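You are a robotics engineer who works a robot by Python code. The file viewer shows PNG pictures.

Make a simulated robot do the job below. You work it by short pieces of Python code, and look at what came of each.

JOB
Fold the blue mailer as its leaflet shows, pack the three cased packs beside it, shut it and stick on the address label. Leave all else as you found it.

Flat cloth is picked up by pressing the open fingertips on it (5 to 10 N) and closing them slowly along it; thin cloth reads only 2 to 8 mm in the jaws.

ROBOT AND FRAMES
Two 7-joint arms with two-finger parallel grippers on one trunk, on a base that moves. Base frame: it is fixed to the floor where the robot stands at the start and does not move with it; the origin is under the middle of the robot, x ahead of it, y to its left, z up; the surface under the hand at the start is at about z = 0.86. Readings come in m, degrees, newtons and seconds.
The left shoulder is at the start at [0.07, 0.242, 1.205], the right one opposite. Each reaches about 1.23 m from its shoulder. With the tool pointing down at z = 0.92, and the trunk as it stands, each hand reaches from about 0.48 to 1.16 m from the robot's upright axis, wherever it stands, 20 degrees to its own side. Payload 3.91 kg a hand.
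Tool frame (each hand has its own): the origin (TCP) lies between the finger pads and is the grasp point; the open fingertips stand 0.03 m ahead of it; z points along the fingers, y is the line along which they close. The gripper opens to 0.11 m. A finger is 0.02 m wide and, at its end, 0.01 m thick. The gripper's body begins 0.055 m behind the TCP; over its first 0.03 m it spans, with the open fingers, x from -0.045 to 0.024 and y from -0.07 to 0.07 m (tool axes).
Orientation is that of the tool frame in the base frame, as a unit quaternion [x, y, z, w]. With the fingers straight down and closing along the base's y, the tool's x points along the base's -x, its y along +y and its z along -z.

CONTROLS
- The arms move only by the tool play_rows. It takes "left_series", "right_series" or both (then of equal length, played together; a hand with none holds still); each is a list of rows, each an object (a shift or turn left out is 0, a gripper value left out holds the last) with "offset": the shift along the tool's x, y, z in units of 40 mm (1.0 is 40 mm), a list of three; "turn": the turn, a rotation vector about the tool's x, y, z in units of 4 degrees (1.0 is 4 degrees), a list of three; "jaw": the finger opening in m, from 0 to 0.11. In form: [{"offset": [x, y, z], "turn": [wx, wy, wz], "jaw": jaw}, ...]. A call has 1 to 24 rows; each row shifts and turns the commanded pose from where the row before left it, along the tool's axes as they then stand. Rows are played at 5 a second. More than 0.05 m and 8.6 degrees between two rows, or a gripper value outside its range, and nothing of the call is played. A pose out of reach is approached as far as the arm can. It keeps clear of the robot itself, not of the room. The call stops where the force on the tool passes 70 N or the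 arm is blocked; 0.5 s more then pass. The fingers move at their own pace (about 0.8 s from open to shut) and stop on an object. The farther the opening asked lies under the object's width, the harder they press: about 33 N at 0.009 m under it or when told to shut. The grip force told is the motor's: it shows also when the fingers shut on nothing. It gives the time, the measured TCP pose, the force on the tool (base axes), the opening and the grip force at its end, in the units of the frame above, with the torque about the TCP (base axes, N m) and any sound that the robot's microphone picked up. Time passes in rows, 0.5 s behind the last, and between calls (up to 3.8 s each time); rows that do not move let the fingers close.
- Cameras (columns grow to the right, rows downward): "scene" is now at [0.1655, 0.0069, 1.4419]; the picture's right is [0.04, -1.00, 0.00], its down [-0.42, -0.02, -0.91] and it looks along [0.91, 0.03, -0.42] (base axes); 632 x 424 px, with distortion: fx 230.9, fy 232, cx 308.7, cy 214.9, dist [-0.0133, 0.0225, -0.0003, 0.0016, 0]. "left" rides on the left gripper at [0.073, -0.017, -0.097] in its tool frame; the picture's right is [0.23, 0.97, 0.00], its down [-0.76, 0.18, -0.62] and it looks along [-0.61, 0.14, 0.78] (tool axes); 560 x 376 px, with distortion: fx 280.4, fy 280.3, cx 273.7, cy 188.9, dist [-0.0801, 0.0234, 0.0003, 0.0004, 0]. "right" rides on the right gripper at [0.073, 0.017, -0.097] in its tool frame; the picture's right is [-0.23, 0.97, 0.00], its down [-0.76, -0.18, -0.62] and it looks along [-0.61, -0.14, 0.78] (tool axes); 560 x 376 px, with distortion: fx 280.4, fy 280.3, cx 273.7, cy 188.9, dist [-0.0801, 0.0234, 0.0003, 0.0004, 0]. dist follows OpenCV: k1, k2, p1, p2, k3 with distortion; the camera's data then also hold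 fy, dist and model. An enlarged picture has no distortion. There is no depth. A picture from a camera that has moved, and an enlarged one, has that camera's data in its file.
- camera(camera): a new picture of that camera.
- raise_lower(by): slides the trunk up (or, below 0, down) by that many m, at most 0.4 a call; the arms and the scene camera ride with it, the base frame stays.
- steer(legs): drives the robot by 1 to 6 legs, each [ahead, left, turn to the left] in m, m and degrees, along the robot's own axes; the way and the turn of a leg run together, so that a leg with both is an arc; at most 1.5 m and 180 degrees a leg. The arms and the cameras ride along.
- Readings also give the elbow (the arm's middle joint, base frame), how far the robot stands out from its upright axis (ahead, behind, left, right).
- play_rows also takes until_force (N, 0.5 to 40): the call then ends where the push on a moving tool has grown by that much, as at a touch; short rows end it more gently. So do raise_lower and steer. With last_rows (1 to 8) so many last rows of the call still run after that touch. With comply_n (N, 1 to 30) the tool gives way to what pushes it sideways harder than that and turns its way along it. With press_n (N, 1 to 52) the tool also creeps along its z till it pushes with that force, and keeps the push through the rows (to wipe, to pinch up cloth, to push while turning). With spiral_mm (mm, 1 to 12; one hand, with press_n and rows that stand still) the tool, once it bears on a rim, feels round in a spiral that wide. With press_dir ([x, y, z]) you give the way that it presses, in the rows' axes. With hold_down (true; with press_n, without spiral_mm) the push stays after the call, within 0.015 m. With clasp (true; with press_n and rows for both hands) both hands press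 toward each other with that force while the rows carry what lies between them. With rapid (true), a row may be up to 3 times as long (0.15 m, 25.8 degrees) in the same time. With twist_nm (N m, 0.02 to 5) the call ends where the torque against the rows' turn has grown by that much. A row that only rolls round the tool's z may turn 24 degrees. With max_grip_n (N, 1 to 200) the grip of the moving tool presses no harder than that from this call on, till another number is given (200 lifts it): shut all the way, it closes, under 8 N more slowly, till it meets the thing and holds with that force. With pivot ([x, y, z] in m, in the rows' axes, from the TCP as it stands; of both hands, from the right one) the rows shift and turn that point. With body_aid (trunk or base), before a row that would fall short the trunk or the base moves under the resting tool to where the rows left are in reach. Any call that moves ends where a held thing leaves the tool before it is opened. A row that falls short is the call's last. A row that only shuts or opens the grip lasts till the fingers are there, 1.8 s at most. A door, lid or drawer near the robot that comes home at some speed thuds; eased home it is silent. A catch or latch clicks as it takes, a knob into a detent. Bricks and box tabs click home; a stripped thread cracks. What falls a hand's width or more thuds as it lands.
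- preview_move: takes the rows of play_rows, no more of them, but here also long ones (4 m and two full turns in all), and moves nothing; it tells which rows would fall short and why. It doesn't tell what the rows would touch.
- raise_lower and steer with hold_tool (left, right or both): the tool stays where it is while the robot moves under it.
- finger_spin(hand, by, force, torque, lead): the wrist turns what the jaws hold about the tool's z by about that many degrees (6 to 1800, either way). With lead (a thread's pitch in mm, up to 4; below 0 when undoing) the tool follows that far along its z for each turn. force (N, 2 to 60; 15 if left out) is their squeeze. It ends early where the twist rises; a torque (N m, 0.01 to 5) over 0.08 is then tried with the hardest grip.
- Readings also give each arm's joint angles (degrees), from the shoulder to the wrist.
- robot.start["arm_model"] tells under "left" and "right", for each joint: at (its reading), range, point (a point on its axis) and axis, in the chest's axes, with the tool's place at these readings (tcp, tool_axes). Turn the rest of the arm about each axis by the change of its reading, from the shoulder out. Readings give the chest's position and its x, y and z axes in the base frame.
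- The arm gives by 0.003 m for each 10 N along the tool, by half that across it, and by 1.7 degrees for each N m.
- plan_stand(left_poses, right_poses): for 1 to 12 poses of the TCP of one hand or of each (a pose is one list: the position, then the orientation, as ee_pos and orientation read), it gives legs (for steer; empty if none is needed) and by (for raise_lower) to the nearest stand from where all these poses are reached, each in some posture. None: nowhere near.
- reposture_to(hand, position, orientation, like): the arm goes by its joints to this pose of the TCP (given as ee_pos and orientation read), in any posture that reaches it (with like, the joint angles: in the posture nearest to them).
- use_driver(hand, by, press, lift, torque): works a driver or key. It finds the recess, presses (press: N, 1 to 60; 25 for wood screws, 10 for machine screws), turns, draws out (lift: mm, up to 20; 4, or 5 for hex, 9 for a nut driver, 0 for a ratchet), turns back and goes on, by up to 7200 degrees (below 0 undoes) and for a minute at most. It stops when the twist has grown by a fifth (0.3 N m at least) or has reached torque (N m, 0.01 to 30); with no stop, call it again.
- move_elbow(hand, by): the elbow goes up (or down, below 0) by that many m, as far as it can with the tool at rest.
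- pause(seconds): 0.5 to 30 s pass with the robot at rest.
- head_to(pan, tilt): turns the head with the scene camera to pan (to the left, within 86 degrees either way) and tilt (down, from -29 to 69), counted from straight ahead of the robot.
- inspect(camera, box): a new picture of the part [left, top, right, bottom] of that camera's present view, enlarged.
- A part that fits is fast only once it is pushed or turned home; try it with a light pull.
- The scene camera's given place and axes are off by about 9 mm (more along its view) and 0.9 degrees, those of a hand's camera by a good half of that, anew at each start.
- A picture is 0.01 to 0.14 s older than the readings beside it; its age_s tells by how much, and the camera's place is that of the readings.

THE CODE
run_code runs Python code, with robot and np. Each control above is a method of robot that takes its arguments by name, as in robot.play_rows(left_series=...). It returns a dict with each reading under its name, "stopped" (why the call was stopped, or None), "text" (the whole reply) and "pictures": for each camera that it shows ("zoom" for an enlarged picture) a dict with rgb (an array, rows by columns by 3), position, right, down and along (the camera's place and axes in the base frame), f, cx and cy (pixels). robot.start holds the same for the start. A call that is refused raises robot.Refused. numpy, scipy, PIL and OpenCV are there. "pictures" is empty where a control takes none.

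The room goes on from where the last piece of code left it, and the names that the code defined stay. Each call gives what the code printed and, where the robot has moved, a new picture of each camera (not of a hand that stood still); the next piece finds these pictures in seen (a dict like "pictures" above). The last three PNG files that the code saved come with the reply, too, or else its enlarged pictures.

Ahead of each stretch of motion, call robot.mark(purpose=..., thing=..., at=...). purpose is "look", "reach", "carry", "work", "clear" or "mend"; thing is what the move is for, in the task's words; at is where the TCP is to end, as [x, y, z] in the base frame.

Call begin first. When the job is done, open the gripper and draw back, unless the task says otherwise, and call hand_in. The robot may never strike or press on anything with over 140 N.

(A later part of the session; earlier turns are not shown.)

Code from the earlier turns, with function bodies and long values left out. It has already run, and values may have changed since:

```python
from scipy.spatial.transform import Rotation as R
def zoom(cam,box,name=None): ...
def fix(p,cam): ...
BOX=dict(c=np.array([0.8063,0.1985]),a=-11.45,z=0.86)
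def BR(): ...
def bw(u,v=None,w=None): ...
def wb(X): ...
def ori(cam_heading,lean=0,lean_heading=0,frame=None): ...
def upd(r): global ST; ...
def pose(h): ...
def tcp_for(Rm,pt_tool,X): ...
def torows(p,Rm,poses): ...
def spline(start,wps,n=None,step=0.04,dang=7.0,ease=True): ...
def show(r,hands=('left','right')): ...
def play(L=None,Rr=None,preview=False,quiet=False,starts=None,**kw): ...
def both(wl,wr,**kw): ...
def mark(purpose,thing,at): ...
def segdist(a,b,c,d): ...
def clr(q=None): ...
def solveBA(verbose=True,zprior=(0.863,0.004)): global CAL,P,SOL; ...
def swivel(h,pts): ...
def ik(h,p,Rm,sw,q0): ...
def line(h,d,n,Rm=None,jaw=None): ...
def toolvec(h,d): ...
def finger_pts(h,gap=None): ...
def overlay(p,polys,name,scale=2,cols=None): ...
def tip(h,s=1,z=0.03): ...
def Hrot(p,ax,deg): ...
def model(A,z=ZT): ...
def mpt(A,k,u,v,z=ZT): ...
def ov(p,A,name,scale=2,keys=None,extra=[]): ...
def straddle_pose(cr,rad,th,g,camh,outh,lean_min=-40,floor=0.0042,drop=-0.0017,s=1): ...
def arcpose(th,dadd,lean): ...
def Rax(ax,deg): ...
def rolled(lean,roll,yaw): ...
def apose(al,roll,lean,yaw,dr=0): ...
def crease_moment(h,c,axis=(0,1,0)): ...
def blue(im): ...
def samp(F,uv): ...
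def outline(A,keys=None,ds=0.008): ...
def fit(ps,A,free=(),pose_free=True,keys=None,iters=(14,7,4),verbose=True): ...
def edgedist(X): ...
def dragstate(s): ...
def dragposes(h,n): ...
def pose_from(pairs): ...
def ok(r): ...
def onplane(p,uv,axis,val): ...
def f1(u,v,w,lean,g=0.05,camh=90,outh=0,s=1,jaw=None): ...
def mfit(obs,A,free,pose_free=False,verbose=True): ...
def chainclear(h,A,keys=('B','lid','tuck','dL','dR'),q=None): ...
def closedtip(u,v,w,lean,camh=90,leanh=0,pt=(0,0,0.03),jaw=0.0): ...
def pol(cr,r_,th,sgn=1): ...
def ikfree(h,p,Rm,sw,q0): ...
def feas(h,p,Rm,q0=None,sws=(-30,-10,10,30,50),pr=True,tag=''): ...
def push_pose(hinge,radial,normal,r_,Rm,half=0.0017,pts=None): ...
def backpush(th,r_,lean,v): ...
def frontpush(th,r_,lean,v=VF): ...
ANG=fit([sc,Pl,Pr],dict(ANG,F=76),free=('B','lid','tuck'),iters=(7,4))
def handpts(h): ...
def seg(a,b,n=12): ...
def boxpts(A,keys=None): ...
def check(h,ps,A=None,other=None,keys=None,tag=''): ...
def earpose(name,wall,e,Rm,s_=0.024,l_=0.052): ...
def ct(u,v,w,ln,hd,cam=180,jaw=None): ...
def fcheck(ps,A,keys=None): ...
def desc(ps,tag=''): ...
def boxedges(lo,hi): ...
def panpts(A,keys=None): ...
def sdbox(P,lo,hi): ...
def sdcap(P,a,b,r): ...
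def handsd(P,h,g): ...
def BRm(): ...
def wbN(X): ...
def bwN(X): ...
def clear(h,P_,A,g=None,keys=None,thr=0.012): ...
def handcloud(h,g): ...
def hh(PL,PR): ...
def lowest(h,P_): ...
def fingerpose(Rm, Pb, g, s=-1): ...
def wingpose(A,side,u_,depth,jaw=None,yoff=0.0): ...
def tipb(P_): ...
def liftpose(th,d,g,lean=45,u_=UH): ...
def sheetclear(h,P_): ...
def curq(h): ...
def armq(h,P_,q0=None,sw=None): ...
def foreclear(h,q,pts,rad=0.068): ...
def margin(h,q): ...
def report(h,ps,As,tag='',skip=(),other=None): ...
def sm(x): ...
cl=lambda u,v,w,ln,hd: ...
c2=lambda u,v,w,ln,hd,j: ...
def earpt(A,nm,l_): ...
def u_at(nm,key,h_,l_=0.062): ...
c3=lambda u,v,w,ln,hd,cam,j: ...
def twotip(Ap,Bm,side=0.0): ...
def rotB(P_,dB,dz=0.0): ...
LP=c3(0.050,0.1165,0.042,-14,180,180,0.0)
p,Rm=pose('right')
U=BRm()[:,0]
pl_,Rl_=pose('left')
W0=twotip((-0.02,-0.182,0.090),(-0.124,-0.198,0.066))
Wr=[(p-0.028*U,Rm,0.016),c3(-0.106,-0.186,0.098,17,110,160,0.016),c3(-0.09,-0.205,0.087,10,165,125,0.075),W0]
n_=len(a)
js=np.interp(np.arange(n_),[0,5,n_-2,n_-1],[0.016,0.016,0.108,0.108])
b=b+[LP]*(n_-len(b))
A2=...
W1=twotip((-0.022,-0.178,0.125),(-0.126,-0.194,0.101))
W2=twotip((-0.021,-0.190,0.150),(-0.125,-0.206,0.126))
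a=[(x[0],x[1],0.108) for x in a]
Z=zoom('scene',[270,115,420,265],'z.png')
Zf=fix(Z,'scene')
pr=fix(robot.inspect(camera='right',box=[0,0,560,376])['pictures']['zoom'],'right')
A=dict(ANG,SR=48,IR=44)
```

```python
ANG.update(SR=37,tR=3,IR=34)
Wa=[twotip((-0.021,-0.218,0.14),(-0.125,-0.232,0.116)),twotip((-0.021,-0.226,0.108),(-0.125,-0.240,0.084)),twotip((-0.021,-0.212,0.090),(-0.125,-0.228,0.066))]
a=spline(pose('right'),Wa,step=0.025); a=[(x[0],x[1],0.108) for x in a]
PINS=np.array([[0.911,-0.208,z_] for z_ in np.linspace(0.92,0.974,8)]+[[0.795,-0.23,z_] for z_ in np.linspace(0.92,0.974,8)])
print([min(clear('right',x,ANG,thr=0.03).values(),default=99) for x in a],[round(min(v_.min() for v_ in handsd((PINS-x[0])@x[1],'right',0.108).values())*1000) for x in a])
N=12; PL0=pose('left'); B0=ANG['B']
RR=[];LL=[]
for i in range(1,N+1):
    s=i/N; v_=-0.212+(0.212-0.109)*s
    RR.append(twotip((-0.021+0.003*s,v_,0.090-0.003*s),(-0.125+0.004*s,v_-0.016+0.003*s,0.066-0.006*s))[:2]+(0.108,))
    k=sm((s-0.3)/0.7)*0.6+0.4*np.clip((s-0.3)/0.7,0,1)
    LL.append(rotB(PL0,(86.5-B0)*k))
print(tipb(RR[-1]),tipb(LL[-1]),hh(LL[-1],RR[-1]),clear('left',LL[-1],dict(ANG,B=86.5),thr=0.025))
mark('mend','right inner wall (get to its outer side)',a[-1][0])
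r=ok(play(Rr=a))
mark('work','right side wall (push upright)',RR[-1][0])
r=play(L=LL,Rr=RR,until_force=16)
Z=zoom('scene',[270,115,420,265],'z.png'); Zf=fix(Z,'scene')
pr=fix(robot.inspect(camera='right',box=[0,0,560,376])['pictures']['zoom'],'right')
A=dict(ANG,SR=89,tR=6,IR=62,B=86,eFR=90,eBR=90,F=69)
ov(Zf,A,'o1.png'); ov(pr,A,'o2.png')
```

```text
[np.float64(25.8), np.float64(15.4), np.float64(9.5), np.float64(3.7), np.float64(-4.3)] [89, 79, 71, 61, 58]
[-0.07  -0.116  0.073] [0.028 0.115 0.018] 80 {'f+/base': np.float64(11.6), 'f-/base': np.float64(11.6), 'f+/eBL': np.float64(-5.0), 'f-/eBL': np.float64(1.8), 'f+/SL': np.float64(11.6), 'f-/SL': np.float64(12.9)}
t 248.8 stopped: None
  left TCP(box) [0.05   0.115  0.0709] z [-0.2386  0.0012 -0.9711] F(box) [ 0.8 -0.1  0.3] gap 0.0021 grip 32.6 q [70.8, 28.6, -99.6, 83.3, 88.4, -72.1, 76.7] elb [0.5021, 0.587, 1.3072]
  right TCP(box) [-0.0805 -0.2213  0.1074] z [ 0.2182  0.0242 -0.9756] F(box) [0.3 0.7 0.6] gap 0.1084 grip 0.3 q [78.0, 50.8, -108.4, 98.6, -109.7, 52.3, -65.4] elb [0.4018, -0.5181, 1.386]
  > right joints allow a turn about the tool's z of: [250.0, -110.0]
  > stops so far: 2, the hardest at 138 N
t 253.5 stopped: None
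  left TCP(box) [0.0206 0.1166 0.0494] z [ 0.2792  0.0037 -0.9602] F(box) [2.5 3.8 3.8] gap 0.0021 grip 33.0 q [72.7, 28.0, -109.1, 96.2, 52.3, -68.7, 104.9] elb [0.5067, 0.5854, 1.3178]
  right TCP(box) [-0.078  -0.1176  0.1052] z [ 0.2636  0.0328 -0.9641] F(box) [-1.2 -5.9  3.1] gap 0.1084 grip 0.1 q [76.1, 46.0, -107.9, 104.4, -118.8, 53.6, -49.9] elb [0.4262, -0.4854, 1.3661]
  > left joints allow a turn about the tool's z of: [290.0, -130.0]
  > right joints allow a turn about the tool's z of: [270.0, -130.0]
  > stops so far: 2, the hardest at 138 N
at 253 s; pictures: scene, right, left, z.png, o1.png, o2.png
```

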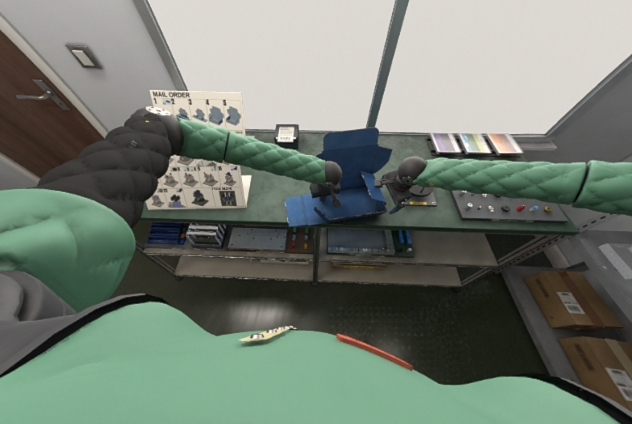

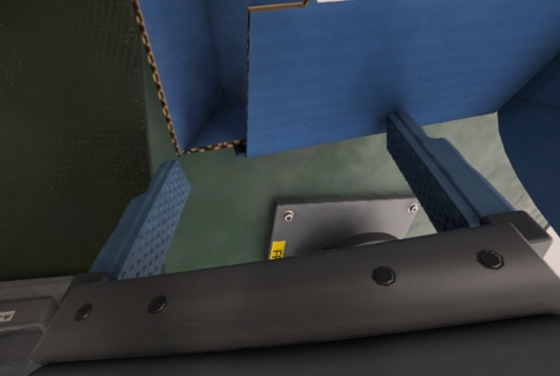

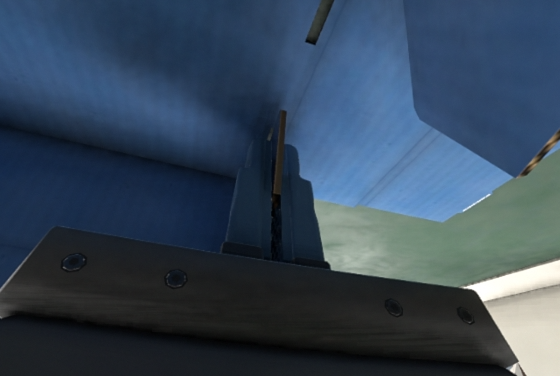

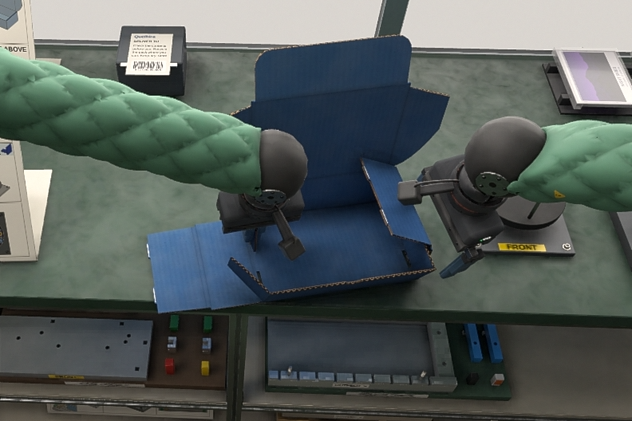

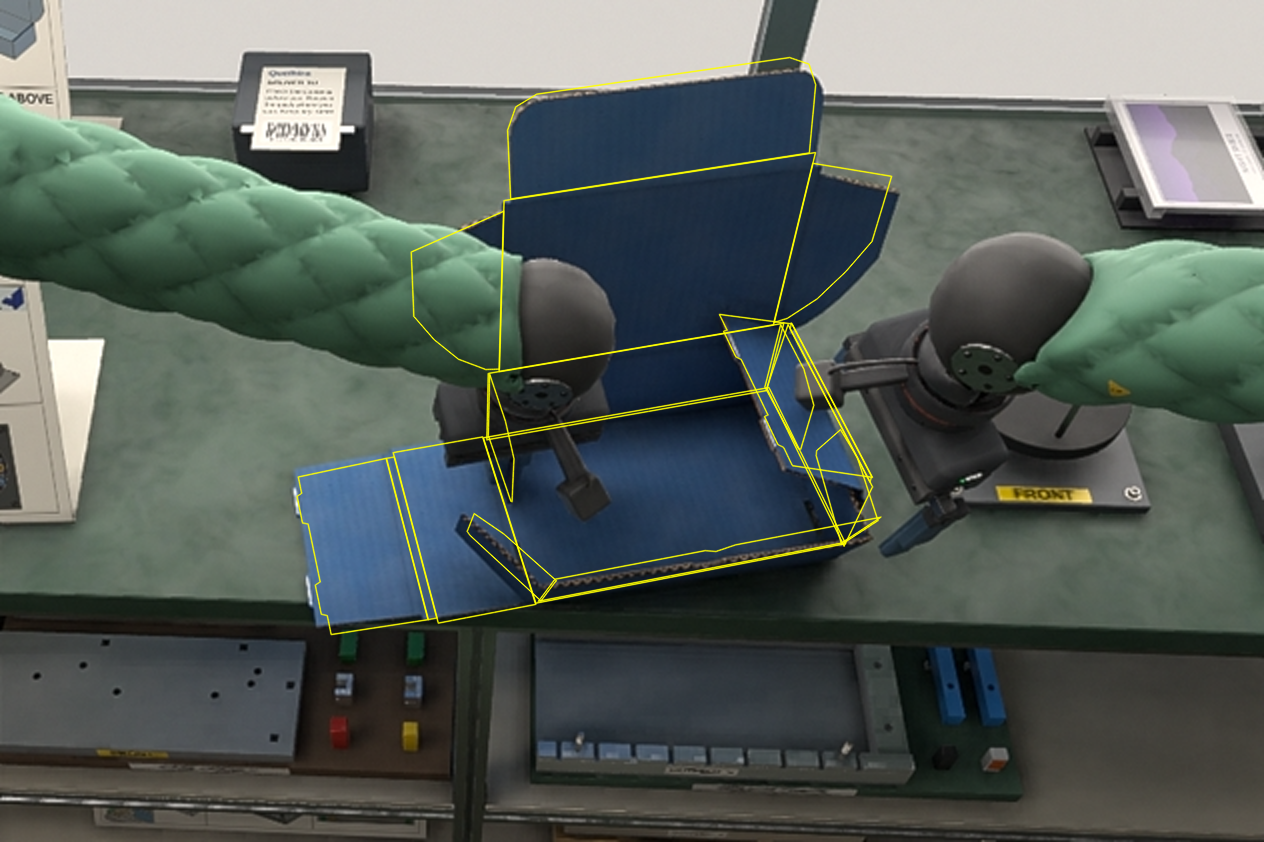

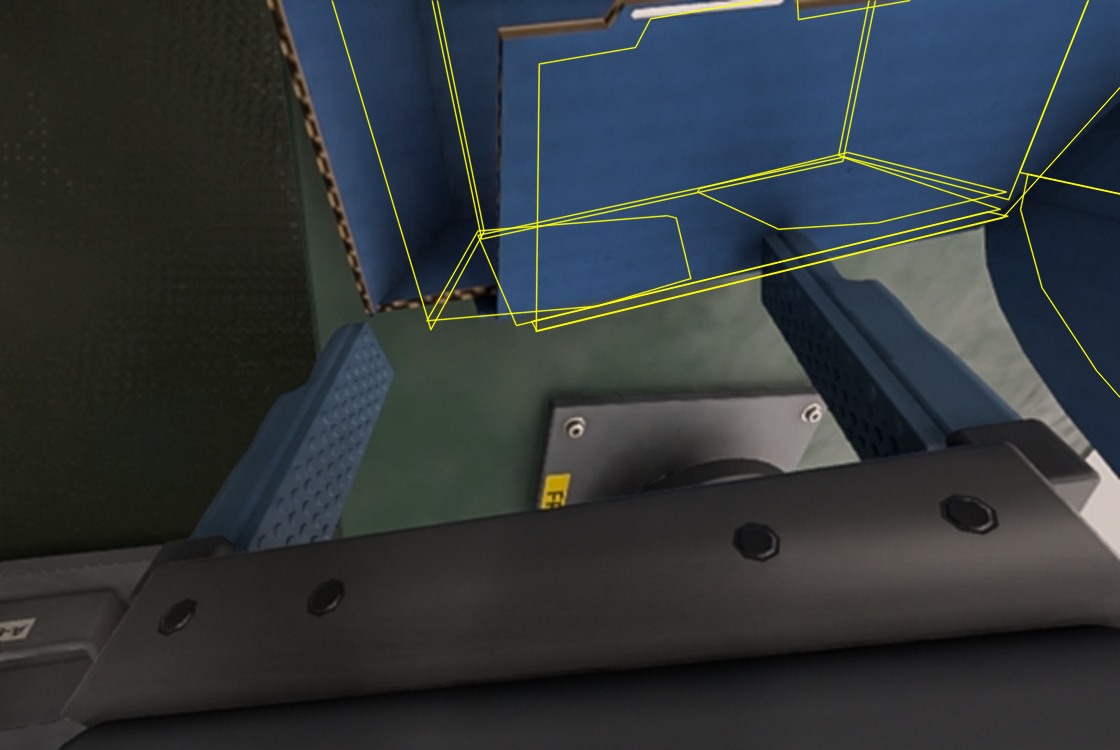

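```python
A=dict(ANG,SR=90,tR=6,IR=62,B=88,eFR=90,eBR=90,F=67)
BOX['a']-=1.3; BOX['c']=BOX['c']+BRm()[:2,1]*0.002
A2=fit([Zf],A,free=('B',),keys=['lid','tuck','dL','dR','IL','SL'])
A2=mfit([(pr,'F',-0.1525,-0.118,373/2,310/2),(pr,'IR',-0.0735,-0.271,500/2,35/2),(pr,'IR',-0.0765,-0.2002,496/2,312/2),(pr,'IR',-0.057,-0.271,606/2,25/2),(Zf,'IR',0.0735,-0.271,722/2,318/2),(Zf,'F',-0.1525,-0.118,868/2,538/2),(Zf,'F',-0.1525,0.118,546/2,586/2)],A2,('F','IR','SR'))
ANG.update(A2); ov(Zf,ANG,'o1.png'); ov(pr,ANG,'o2.png')
p,Rm=pose('right'); print('f+',tip('right',1),'f-',tip('right',-1),'L',tip('left',0)); print(clear('right',(p,Rm,0.108),ANG,thr=0.03))
Z3=zoom('scene',[350,170,400,215],'z3.png')
```

```text
fit n [112] med mm 0.33 {'c': array([0.7339, 0.0692]), 'a': np.float64(19.835403959069534), 'z': 0.86} {'B': 87.7}
{'F': 66.9, 'IR': 60.9, 'SR': 87.4} [0.7339 0.0692] 19.84 res mm [-1.8 -2.5 -1.3 -0.9 -0.3  1.9 -1.1 -1.1  2.2 -1.7  2.8 -1.3 -4.9 -0.3]
f+ [-0.0082 -0.1171  0.0907] f- [-0.1112 -0.1344  0.0619] L [0.0282 0.112  0.0206]
{'f-/F': np.float64(7.4), 'f+/eFR': np.float64(24.6), 'f-/eFR': np.float64(7.6), 'f+/SR': np.float64(14.2), 'f-/SR': np.float64(29.8), 'f+/tR': np.float64(7.7), 'f+/IR': np.float64(0.5)}
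at 253 s; pictures: o1.png, o2.png, z3.png
```

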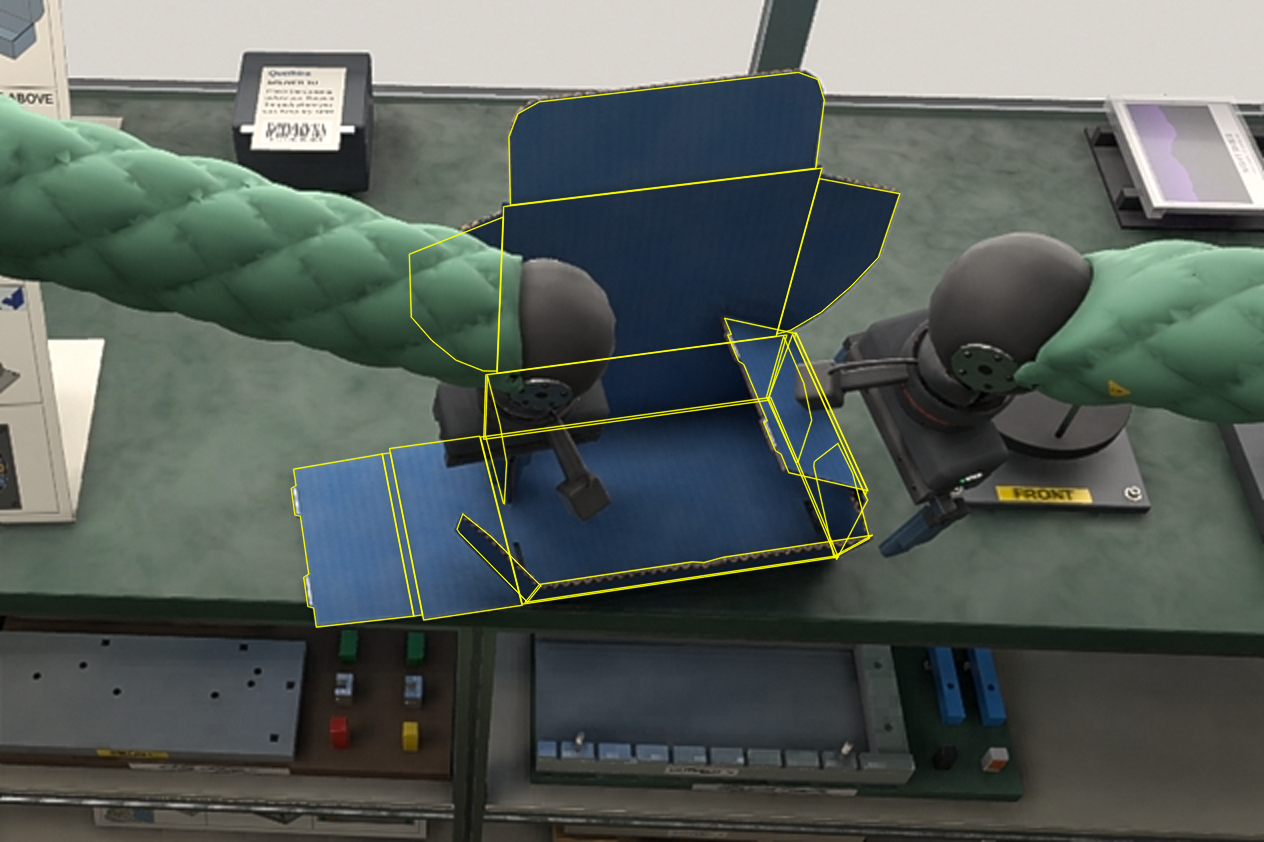

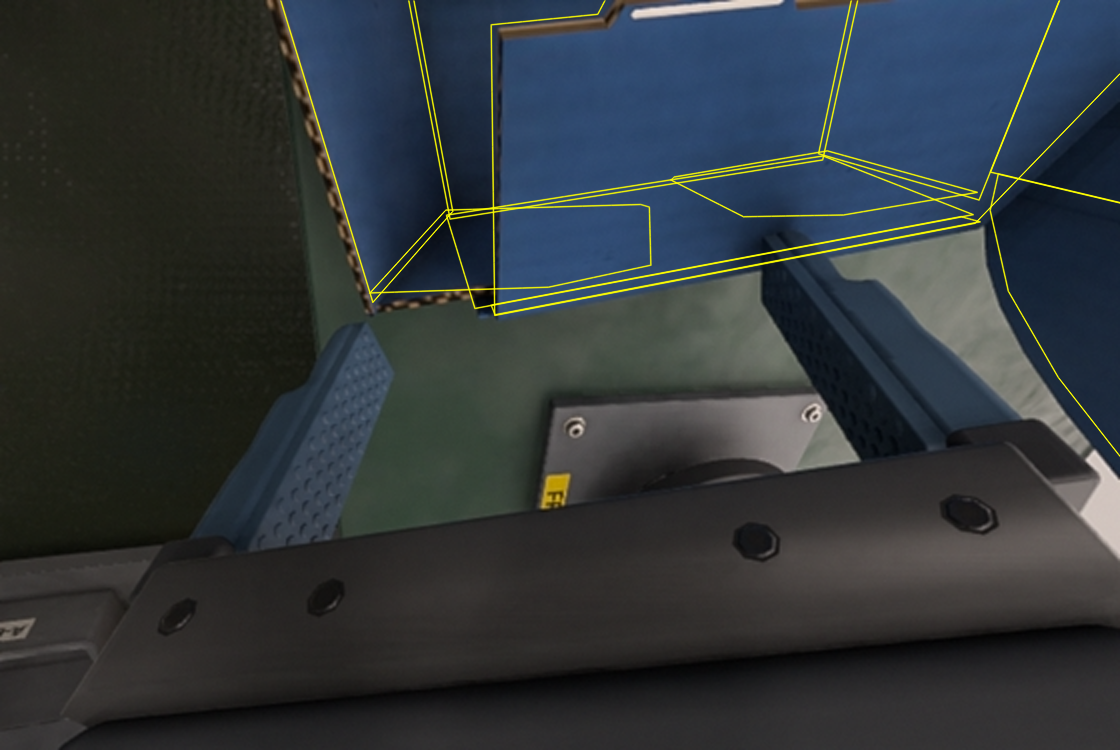

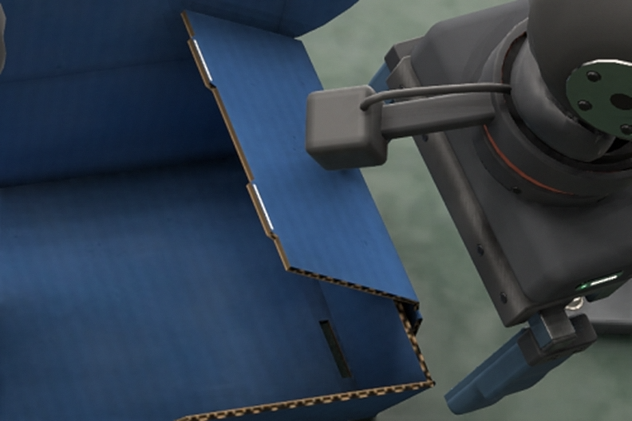

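```python
ANG.update(SR=89,IR=60)
RW=[((-0.015,-0.116,0.0925),(-0.119,-0.1205,0.064),dict(F=67)),
    ((-0.020,-0.111,0.093),(-0.109,-0.1205,0.063),dict(F=68)),
    ((-0.026,-0.105,0.093),(-0.098,-0.1205,0.062),dict(F=76,IR=62)),
    ((-0.030,-0.100,0.091),(-0.090,-0.1207,0.061),dict(F=82,IR=68)),
    ((-0.034,-0.095,0.088),(-0.0835,-0.121,0.060),dict(F=88,IR=75))]
RP=[twotip(a_,b_) for a_,b_,_ in RW]; RA=[dict(ANG,**x[2]) for x in RW]
print([round(x[2],3) for x in RP])
report('right',RP,RA,'R',other=pose('left'))
def dense(P0,ps,k=2,g0=None):
    out=[];prev=P0;gp=g0
    for P_ in ps:
        dR=R.from_matrix(prev[1].T@P_[1]).as_rotvec()
        kk=max(k,int(np.ceil(np.degrees(np.linalg.norm(dR))/7.5)),int(np.ceil(np.linalg.norm(P_[0]-prev[0])/0.04)))
        for i in range(1,kk+1):
            t=i/kk; out.append((prev[0]+(P_[0]-prev[0])*t,prev[1]@R.from_rotvec(dR*t).as_matrix(),None if P_[2] is None else float(P_[2] if gp is None else gp+(P_[2]-gp)*t)))
        prev=P_;gp=P_[2]
    last=g0
    for i,(p_,R_,j) in enumerate(out):
        if j is not None and last is not None and abs(j-last)<0.0031: out[i]=(p_,R_,last)
        elif j is not None: last=j
    return out
a=dense(pose('right'),RP,2,0.108); print(np.round([x[2] for x in a],4))
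mark('work','front wall (push upright at the right corner)',a[-1][0])
r=play(Rr=a,until_force=16)
Z=zoom('scene',[270,115,420,265],'z.png'); Zf=fix(Z,'scene')
pr=fix(robot.inspect(camera='right',box=[0,0,560,376])['pictures']['zoom'],'right')
A2=fit([Zf],RA[-1],free=('B',),keys=['lid','tuck','dL','dR','IL','SL']); ANG.update(A2)
ov(Zf,ANG,'o1.png'); ov(pr,ANG,'o2.png'); Z3=zoom('scene',[350,170,400,215],'z3.png')
print('f+',tip('right',1),'f-',tip('right',-1),'L',tip('left',0))
```

```text
[0.108, 0.094, 0.08, 0.07, 0.063]
R 0 [-0.067 -0.118  0.078] {'f-/F': 10.2, 'f-/eFR': 10.6, 'f+/tR': 9.5, 'f+/IR': 2.5} sheet 495 559 lid-fore 156 marg 39 [76, 45, -108, 105, -121, 55, -40] 72
R 1 [-0.064 -0.116  0.078] {'f-/F': 2.5, 'f-/eFR': 2.8, 'f+/tR': 10.1, 'f+/IR': 0.9} sheet 499 564 lid-fore 164 marg 38 [76, 46, -108, 106, -124, 52, -42] 76
R 2 [-0.062 -0.113  0.078] {'f-/F': 2.0, 'f-/eFR': 2.2, 'f+/tR': 11.9, 'f+/IR': -0.7} sheet 509 575 lid-fore 174 marg 37 [75, 47, -108, 106, -127, 48, -47] 87
R 3 [-0.06  -0.11   0.076] {'f-/F': 1.1, 'f-/eFR': 1.1, 'f-/SR': 6.5, 'f+/IR': -0.5} sheet 520 584 lid-fore 177 marg 38 [74, 48, -108, 106, -126, 43, -55] 99
R 4 [-0.059 -0.108  0.074] {'f-/F': 1.3, 'f-/eFR': 1.3, 'f-/SR': 0.2, 'f-/tR': 10.1, 'f+/IR': -0.8} sheet 532 593 lid-fore 175 marg 39 [73, 48, -107, 105, -121, 40, -68] 110
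[0.108  0.108  0.1012 0.0944 0.0872 0.0799 0.0751 0.0702 0.0664 0.0625]
t 256.0 stopped: None
  left TCP(box) [0.0199 0.1116 0.0491] z [ 0.2807  0.0165 -0.9597] F(box) [1.6 4.  3.1] gap 0.0022 grip 33.1 q [72.6, 27.9, -109.2, 96.1, 52.1, -68.7, 105.0] elb [0.5067, 0.5854, 1.3178]
  right TCP(box) [-0.0715 -0.1153  0.0983] z [ 0.3817  0.2113 -0.8998] F(box) [-3.2 -5.6  3.6] gap 0.0633 grip 2.5 q [75.9, 48.4, -110.1, 105.5, -119.8, 38.9, -67.6] elb [0.4114, -0.5017, 1.3693]
  > right joints allow a turn about the tool's z of: [310.0, -130.0]
  > stops so far: 2, the hardest at 138 N
fit n [110] med mm 0.36 {'c': array([0.7328, 0.07  ]), 'a': np.float64(19.20235109222691), 'z': 0.86} {'B': 88.1}
f+ [-0.033  -0.0971  0.0851] f- [-0.083  -0.1243  0.0575] L [0.0279 0.1113 0.0203]
at 256 s; pictures: scene, right, o1.png, o2.png, z3.png
```

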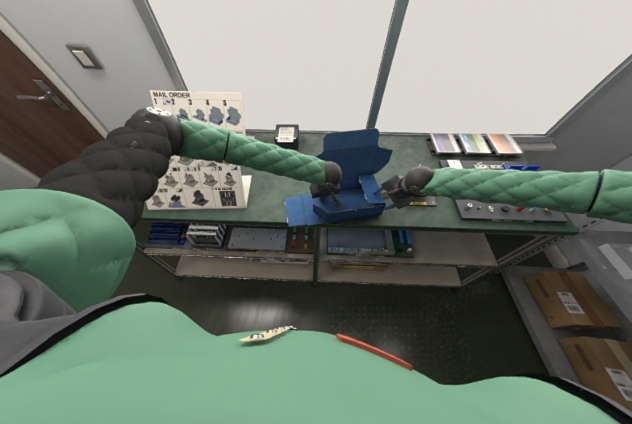

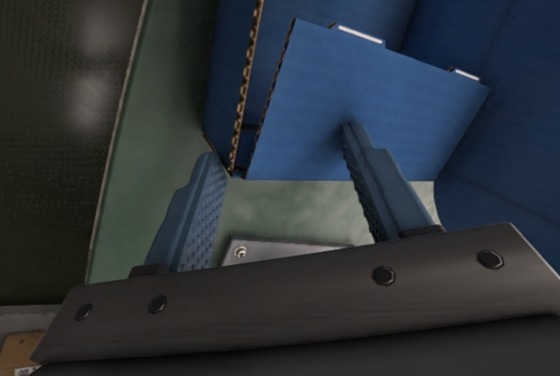

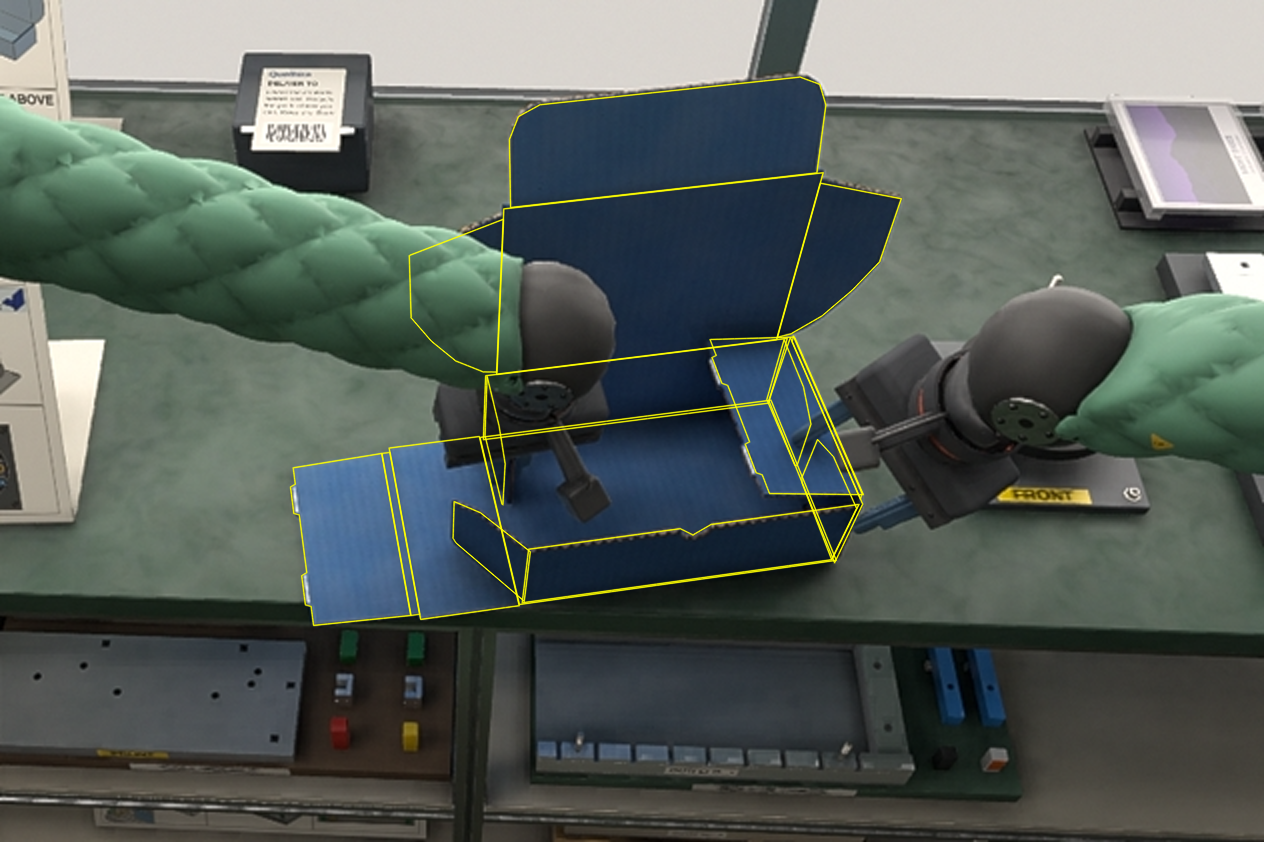

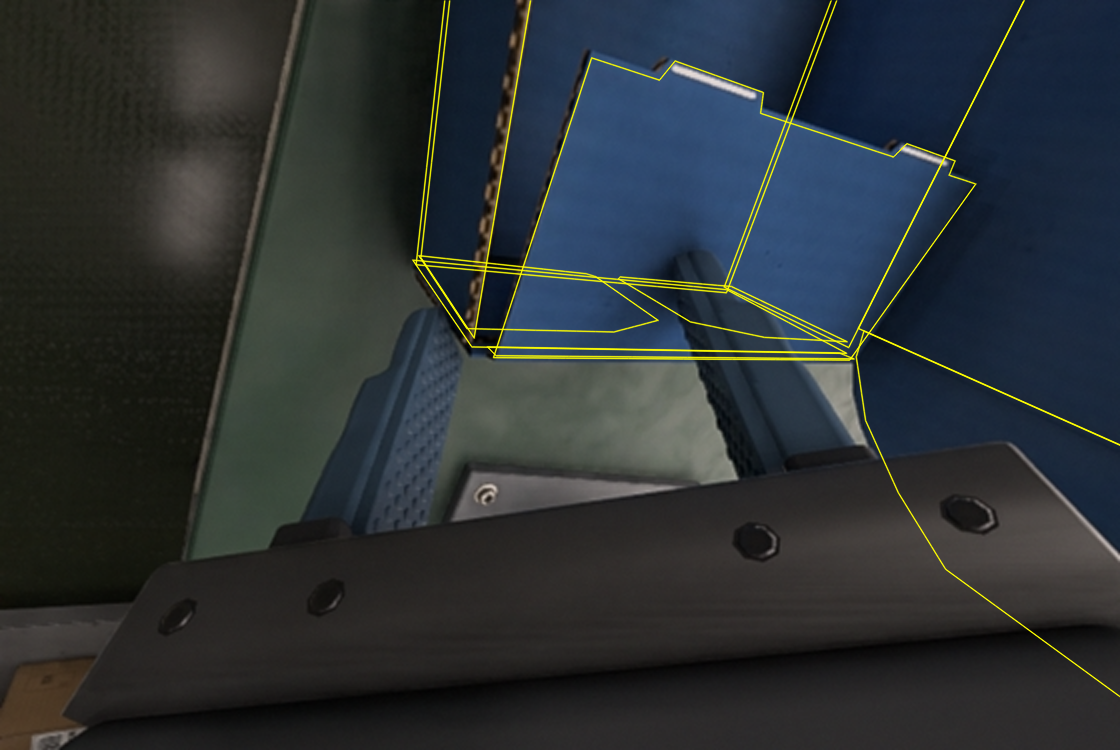

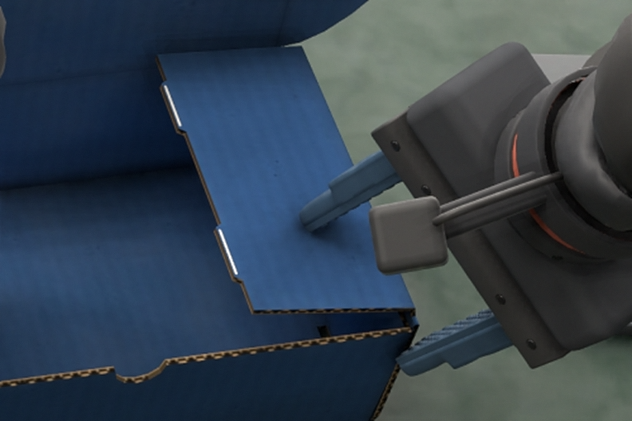

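```python
def partclear(h,P_,A,part,keys):
    return min(float(handsd((bwN(pts)-P_[0])@P_[1],h,P_[2])[part].min())-0.0016 for pts in panpts(A,keys).values())
def rollpose(A,fp,fm):
    f=lambda v_: partclear('right',twotip((fp[0],v_,fp[1]),fm),A,'f+',['IR','tR'])
    vs=np.arange(-0.04,-0.118,-0.0005)
    for v_ in vs:
        if f(v_)<0: break
    return twotip((fp[0],v_,fp[1]),fm),v_
for (t_,i_),fp,fm in [((7,95),(-0.039,0.0765),(-0.083,-0.1235,0.056)),((8,108),(-0.044,0.068),(-0.0825,-0.124,0.053)),((9,121),(-0.049,0.0595),(-0.0815,-0.1245,0.049)),((12,133),(-0.053,0.051),(-0.079,-0.1255,0.045)),
     ((22,134),(-0.055,0.046),(-0.071,-0.1265,0.043)),((32,134),(-0.055,0.042),(-0.060,-0.1255,0.041)),((55,118),(-0.055,0.040),(-0.055,-0.124,0.040))]:
    A=dict(ANG,SR=89,tR=t_,IR=i_)
    f=lambda v_: partclear('right',twotip((fp[0],v_,fp[1]),fm),A,'f+',['IR','tR'])
    print(t_+i_,[(round(v_,3),round(f(v_)*1000,1)) for v_ in np.arange(-0.078,-0.112,-0.004)])
```

```text
102 [(np.float64(-0.078), 0.9), (np.float64(-0.082), 0.4), (np.float64(-0.086), -0.3), (np.float64(-0.09), -1.0), (np.float64(-0.094), -1.8), (np.float64(-0.098), -2.7), (np.float64(-0.102), -3.5), (np.float64(-0.106), -3.7), (np.float64(-0.11), -3.9)]
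116 [(np.float64(-0.078), 2.4), (np.float64(-0.082), 0.6), (np.float64(-0.086), -1.2), (np.float64(-0.09), -2.6), (np.float64(-0.094), -3.8), (np.float64(-0.098), -4.9), (np.float64(-0.102), -5.4), (np.float64(-0.106), -5.2), (np.float64(-0.11), -6.3)]
130 [(np.float64(-0.078), 5.4), (np.float64(-0.082), 2.6), (np.float64(-0.086), -0.1), (np.float64(-0.09), -2.2), (np.float64(-0.094), -3.7), (np.float64(-0.098), -4.5), (np.float64(-0.102), -5.3), (np.float64(-0.106), -6.1), (np.float64(-0.11), -5.9)]
145 [(np.float64(-0.078), 11.5), (np.float64(-0.082), 8.0), (np.float64(-0.086), 4.6), (np.float64(-0.09), 1.5), (np.float64(-0.094), -1.9), (np.float64(-0.098), -4.1), (np.float64(-0.102), -5.9), (np.float64(-0.106), -6.1), (np.float64(-0.11), -6.2)]
156 [(np.float64(-0.078), 18.6), (np.float64(-0.082), 14.8), (np.float64(-0.086), 10.8), (np.float64(-0.09), 7.0), (np.float64(-0.094), 2.9), (np.float64(-0.098), -0.5), (np.float64(-0.102), -2.9), (np.float64(-0.106), -5.1), (np.float64(-0.11), -6.2)]
166 [(np.float64(-0.078), 26.7), (np.float64(-0.082), 22.8), (np.float64(-0.086), 18.8), (np.float64(-0.09), 14.8), (np.float64(-0.094), 10.9), (np.float64(-0.098), 6.8), (np.float64(-0.102), 2.7), (np.float64(-0.106), -0.9), (np.float64(-0.11), -4.0)]
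173 [(np.float64(-0.078), 31.4), (np.float64(-0.082), 27.4), (np.float64(-0.086), 23.5), (np.float64(-0.09), 19.5), (np.float64(-0.094), 15.5), (np.float64(-0.098), 11.5), (np.float64(-0.102), 7.6), (np.float64(-0.106), 3.7), (np.float64(-0.11), -0.0)]
at 256 s; pictures: none, as the robot has not moved
```

```python
RW=[((-0.039,-0.092,0.0755),(-0.083,-0.1245,0.055)),((-0.044,-0.088,0.066),(-0.0825,-0.125,0.052)),((-0.049,-0.089,0.057),(-0.0815,-0.1255,0.048)),((-0.053,-0.0935,0.050),(-0.079,-0.1265,0.045))]
RP=[twotip(a_,b_) for a_,b_ in RW]
a=dense(pose('right'),RP,2,0.0625); print(np.round([x[2] for x in a],4))
mark('work','right inner wall (roll it in)',a[-1][0])
r=play(Rr=a,until_force=18)
Z=zoom('scene',[270,115,420,265],'z.png'); Zf=fix(Z,'scene')
pr=fix(robot.inspect(camera='right',box=[120,0,480,260])['pictures']['zoom'],'right')
A2=fit([Zf],dict(ANG,tR=12,IR=132),free=('B',),keys=['lid','tuck','dL','dR','IL','SL']); ANG.update(A2)
ov(Zf,ANG,'o1.png'); ov(pr,ANG,'o2.png'); Z3=zoom('scene',[350,170,400,215],'z3.png')
print('f+',tip('right',1),'f-',tip('right',-1),'L',tip('left',0))
```

```text
[0.0625 0.0584 0.0584 0.0552 0.0552 0.0497 0.046  0.0423]
t 258.1 stopped: None
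  left TCP(box) [0.0211 0.1122 0.0481] z [ 0.2846  0.0236 -0.9584] F(box) [3.3 5.  3.7] gap 0.0022 grip 32.9 q [72.6, 27.9, -109.2, 96.2, 51.9, -68.8, 105.2] elb [0.5067, 0.5854, 1.3178]
  right TCP(box) [-0.0667 -0.1114  0.0785] z [ 0.0707  0.0889 -0.9935] F(box) [-3.7 -3.1  5.1] gap 0.0433 grip 3.2 q [82.3, 39.8, -117.8, 98.9, -102.2, 52.3, -97.4] elb [0.4718, -0.4428, 1.3991]
  > right joints allow a turn about the tool's z of: [280.0, -70.0]
  > stops so far: 2, the hardest at 138 N
fit n [109] med mm 0.28 {'c': array([0.7352, 0.0706]), 'a': np.float64(20.062903302956336), 'z': 0.86} {'B': 88.3}
f+ [-0.0553 -0.0907  0.0512] f- [-0.082  -0.1244  0.0462] L [0.0288 0.1126 0.0193]
at 258 s; pictures: scene, right, o1.png, o2.png, z3.png
```

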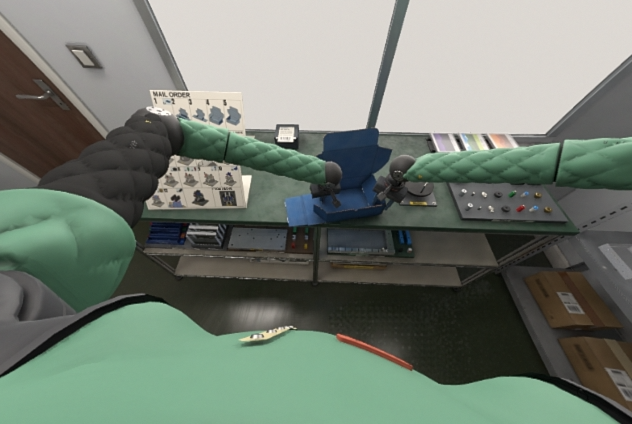

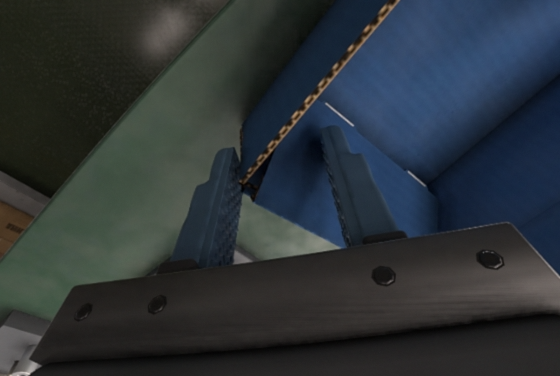

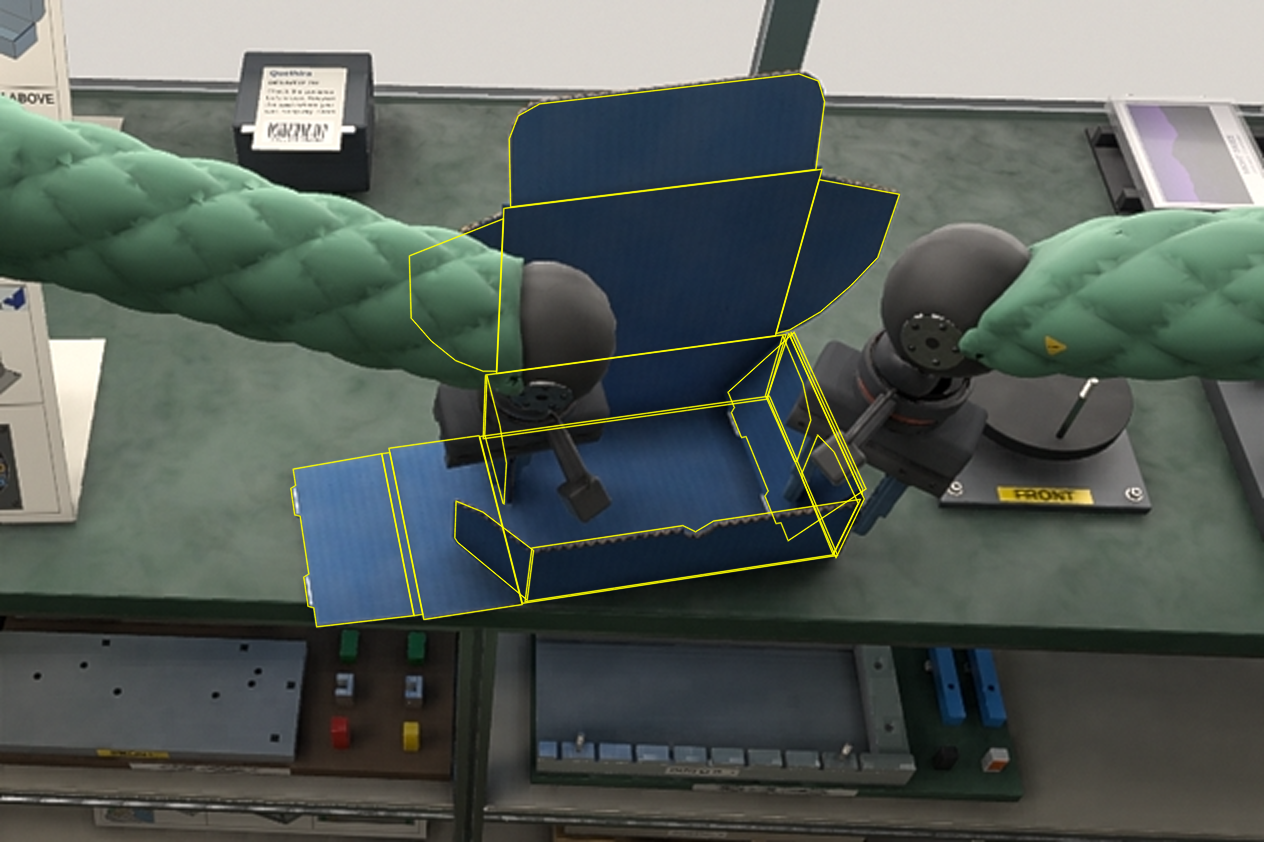

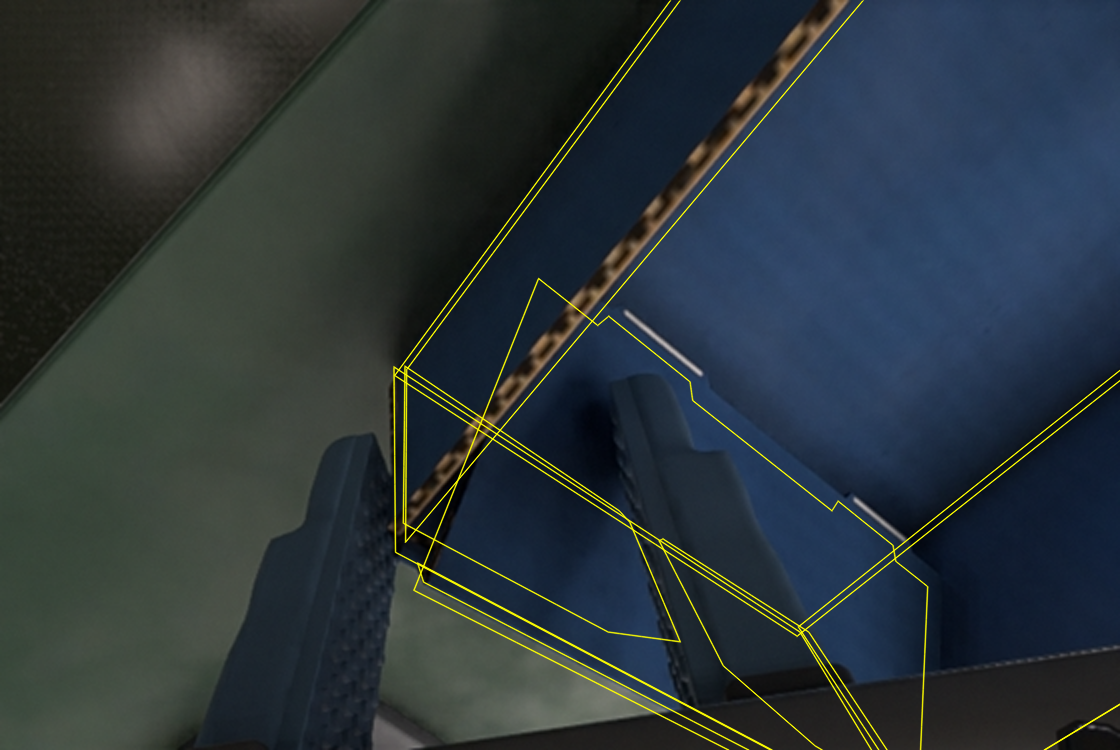

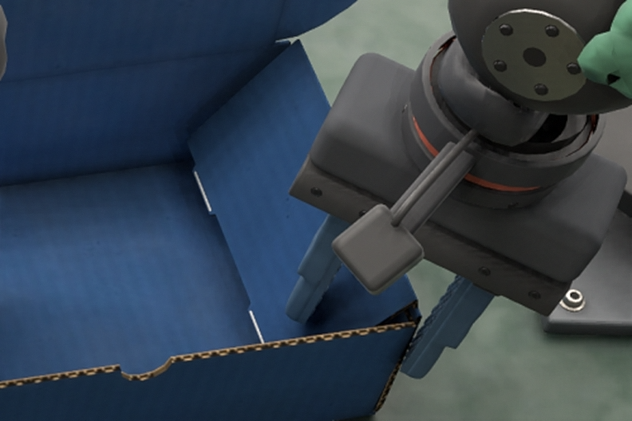

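```python
RW=[((-0.055,-0.096,0.046),(-0.076,-0.128,0.043)),((-0.055,-0.100,0.042),(-0.066,-0.128,0.040)),((-0.054,-0.104,0.038),(-0.054,-0.126,0.038))]
RP=[twotip(a_,b_) for a_,b_ in RW]
a=dense(pose('right'),RP,2,0.0423); print(np.round([x[2] for x in a],4))
r=ok(play(Rr=a,until_force=20))
Z3=zoom('scene',[350,170,400,215],'z2.png')
PS=c3(-0.054,-0.119,0.036,0,0,180,0.0)
r=play(Rr=[(a[-1][0]*0.5+PS[0]*0.5,PS[1],0.016),(PS[0],PS[1],0.011),PS,PS],max_grip_n=22)
print(r['text'][-400:])
Z=zoom('scene',[270,115,420,265],'z.png'); Zf=fix(Z,'scene')
pr=fix(robot.inspect(camera='right',box=[120,0,480,260])['pictures']['zoom'],'right')
A2=fit([Zf],dict(ANG,tR=90,IR=90,SR=90),free=('B',),keys=['lid','tuck','dL','dR','IL','SL']); ANG.update(A2)
ov(Zf,ANG,'o1.png'); ov(pr,ANG,'o2.png'); Z3=zoom('scene',[350,170,400,215],'z3.png')
print('f+',tip('right',1),'f-',tip('right',-1),'L',tip('left',0))
```

```text
[0.0423 0.0384 0.0343 0.0301 0.0301 0.0247 0.0247]
t 260.0 stopped: None
  left TCP(box) [0.0221 0.1122 0.0472] z [ 0.2894  0.0242 -0.9569] F(box) [ 6.1 11.2  4.4] gap 0.0023 grip 32.4 q [72.7, 28.0, -109.2, 96.2, 51.8, -69.2, 105.9] elb [0.5024, 0.5851, 1.3147]
  right TCP(box) [-0.057  -0.1165  0.068 ] z [-0.0089 -0.0045 -0.9999] F(box) [ -7.6 -13.1   6.9] gap 0.0278 grip 9.6 q [84.3, 35.3, -121.4, 94.6, -99.2, 56.3, -135.9] elb [0.5002, -0.4078, 1.4068]
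  > right joints allow a turn about the tool's z of: [310.0, -30.0]
  > stops so far: 2, the hardest at 138 N
t 261.1 stopped: None
  left TCP(box) [0.0223 0.1125 0.0472] z [ 0.2894  0.0242 -0.9569] F(box) [ 7.2 12.8  2.7] gap 0.0027 grip 33.0 q [72.7, 28.1, -109.2, 96.2, 51.8, -69.2, 105.8] elb [0.5024, 0.5851, 1.3147]
  right TCP(box) [-0.0534 -0.1199  0.0665] z [ 0.0069  0.0049 -1.    ] F(box) [ -9.  -13.2   5.7] gap 0.0214 grip 14.3 q [84.1, 35.5, -121.2, 94.3, -99.5, 55.4, -137.2] elb [0.497, -0.4104, 1.4084]
  > right joints allow a turn about the tool's z of: [310.0, -30.0]
  > stops so far: 2, the hardest at 138 N
.4104, 1.4084]
right joints allow a turn about the tool's z of: [310.0, -30.0]
trunk travel left (down, up): [-0.92, 0.02]
robot x, y, heading: [-0.028, 0.1186, 0.2]
stands out: [0.819, 0.27, 0.556, 0.631]
chest position: [-0.0156, 0.1187, 1.4745]
chest axes: [[0.9999, 0.003, -0.0098], [-0.003, 1.0, 0.0009], [0.0098, -0.0008, 1.0]]
head pan, tilt: [10.1, 55.1]
stops so far: 2, the hardest at 138 N
fit n [109] med mm 0.33 {'c': array([0.7453, 0.0725]), 'a': np.float64(24.049658064502264), 'z': 0.86} {'B': 88.8}
f+ [-0.0707 -0.1027  0.0366] f- [-0.0719 -0.124   0.0364] L [0.0288 0.1131 0.0185]
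at 263 s; pictures: scene, right, left, o1.png, o2.png, z3.png
```

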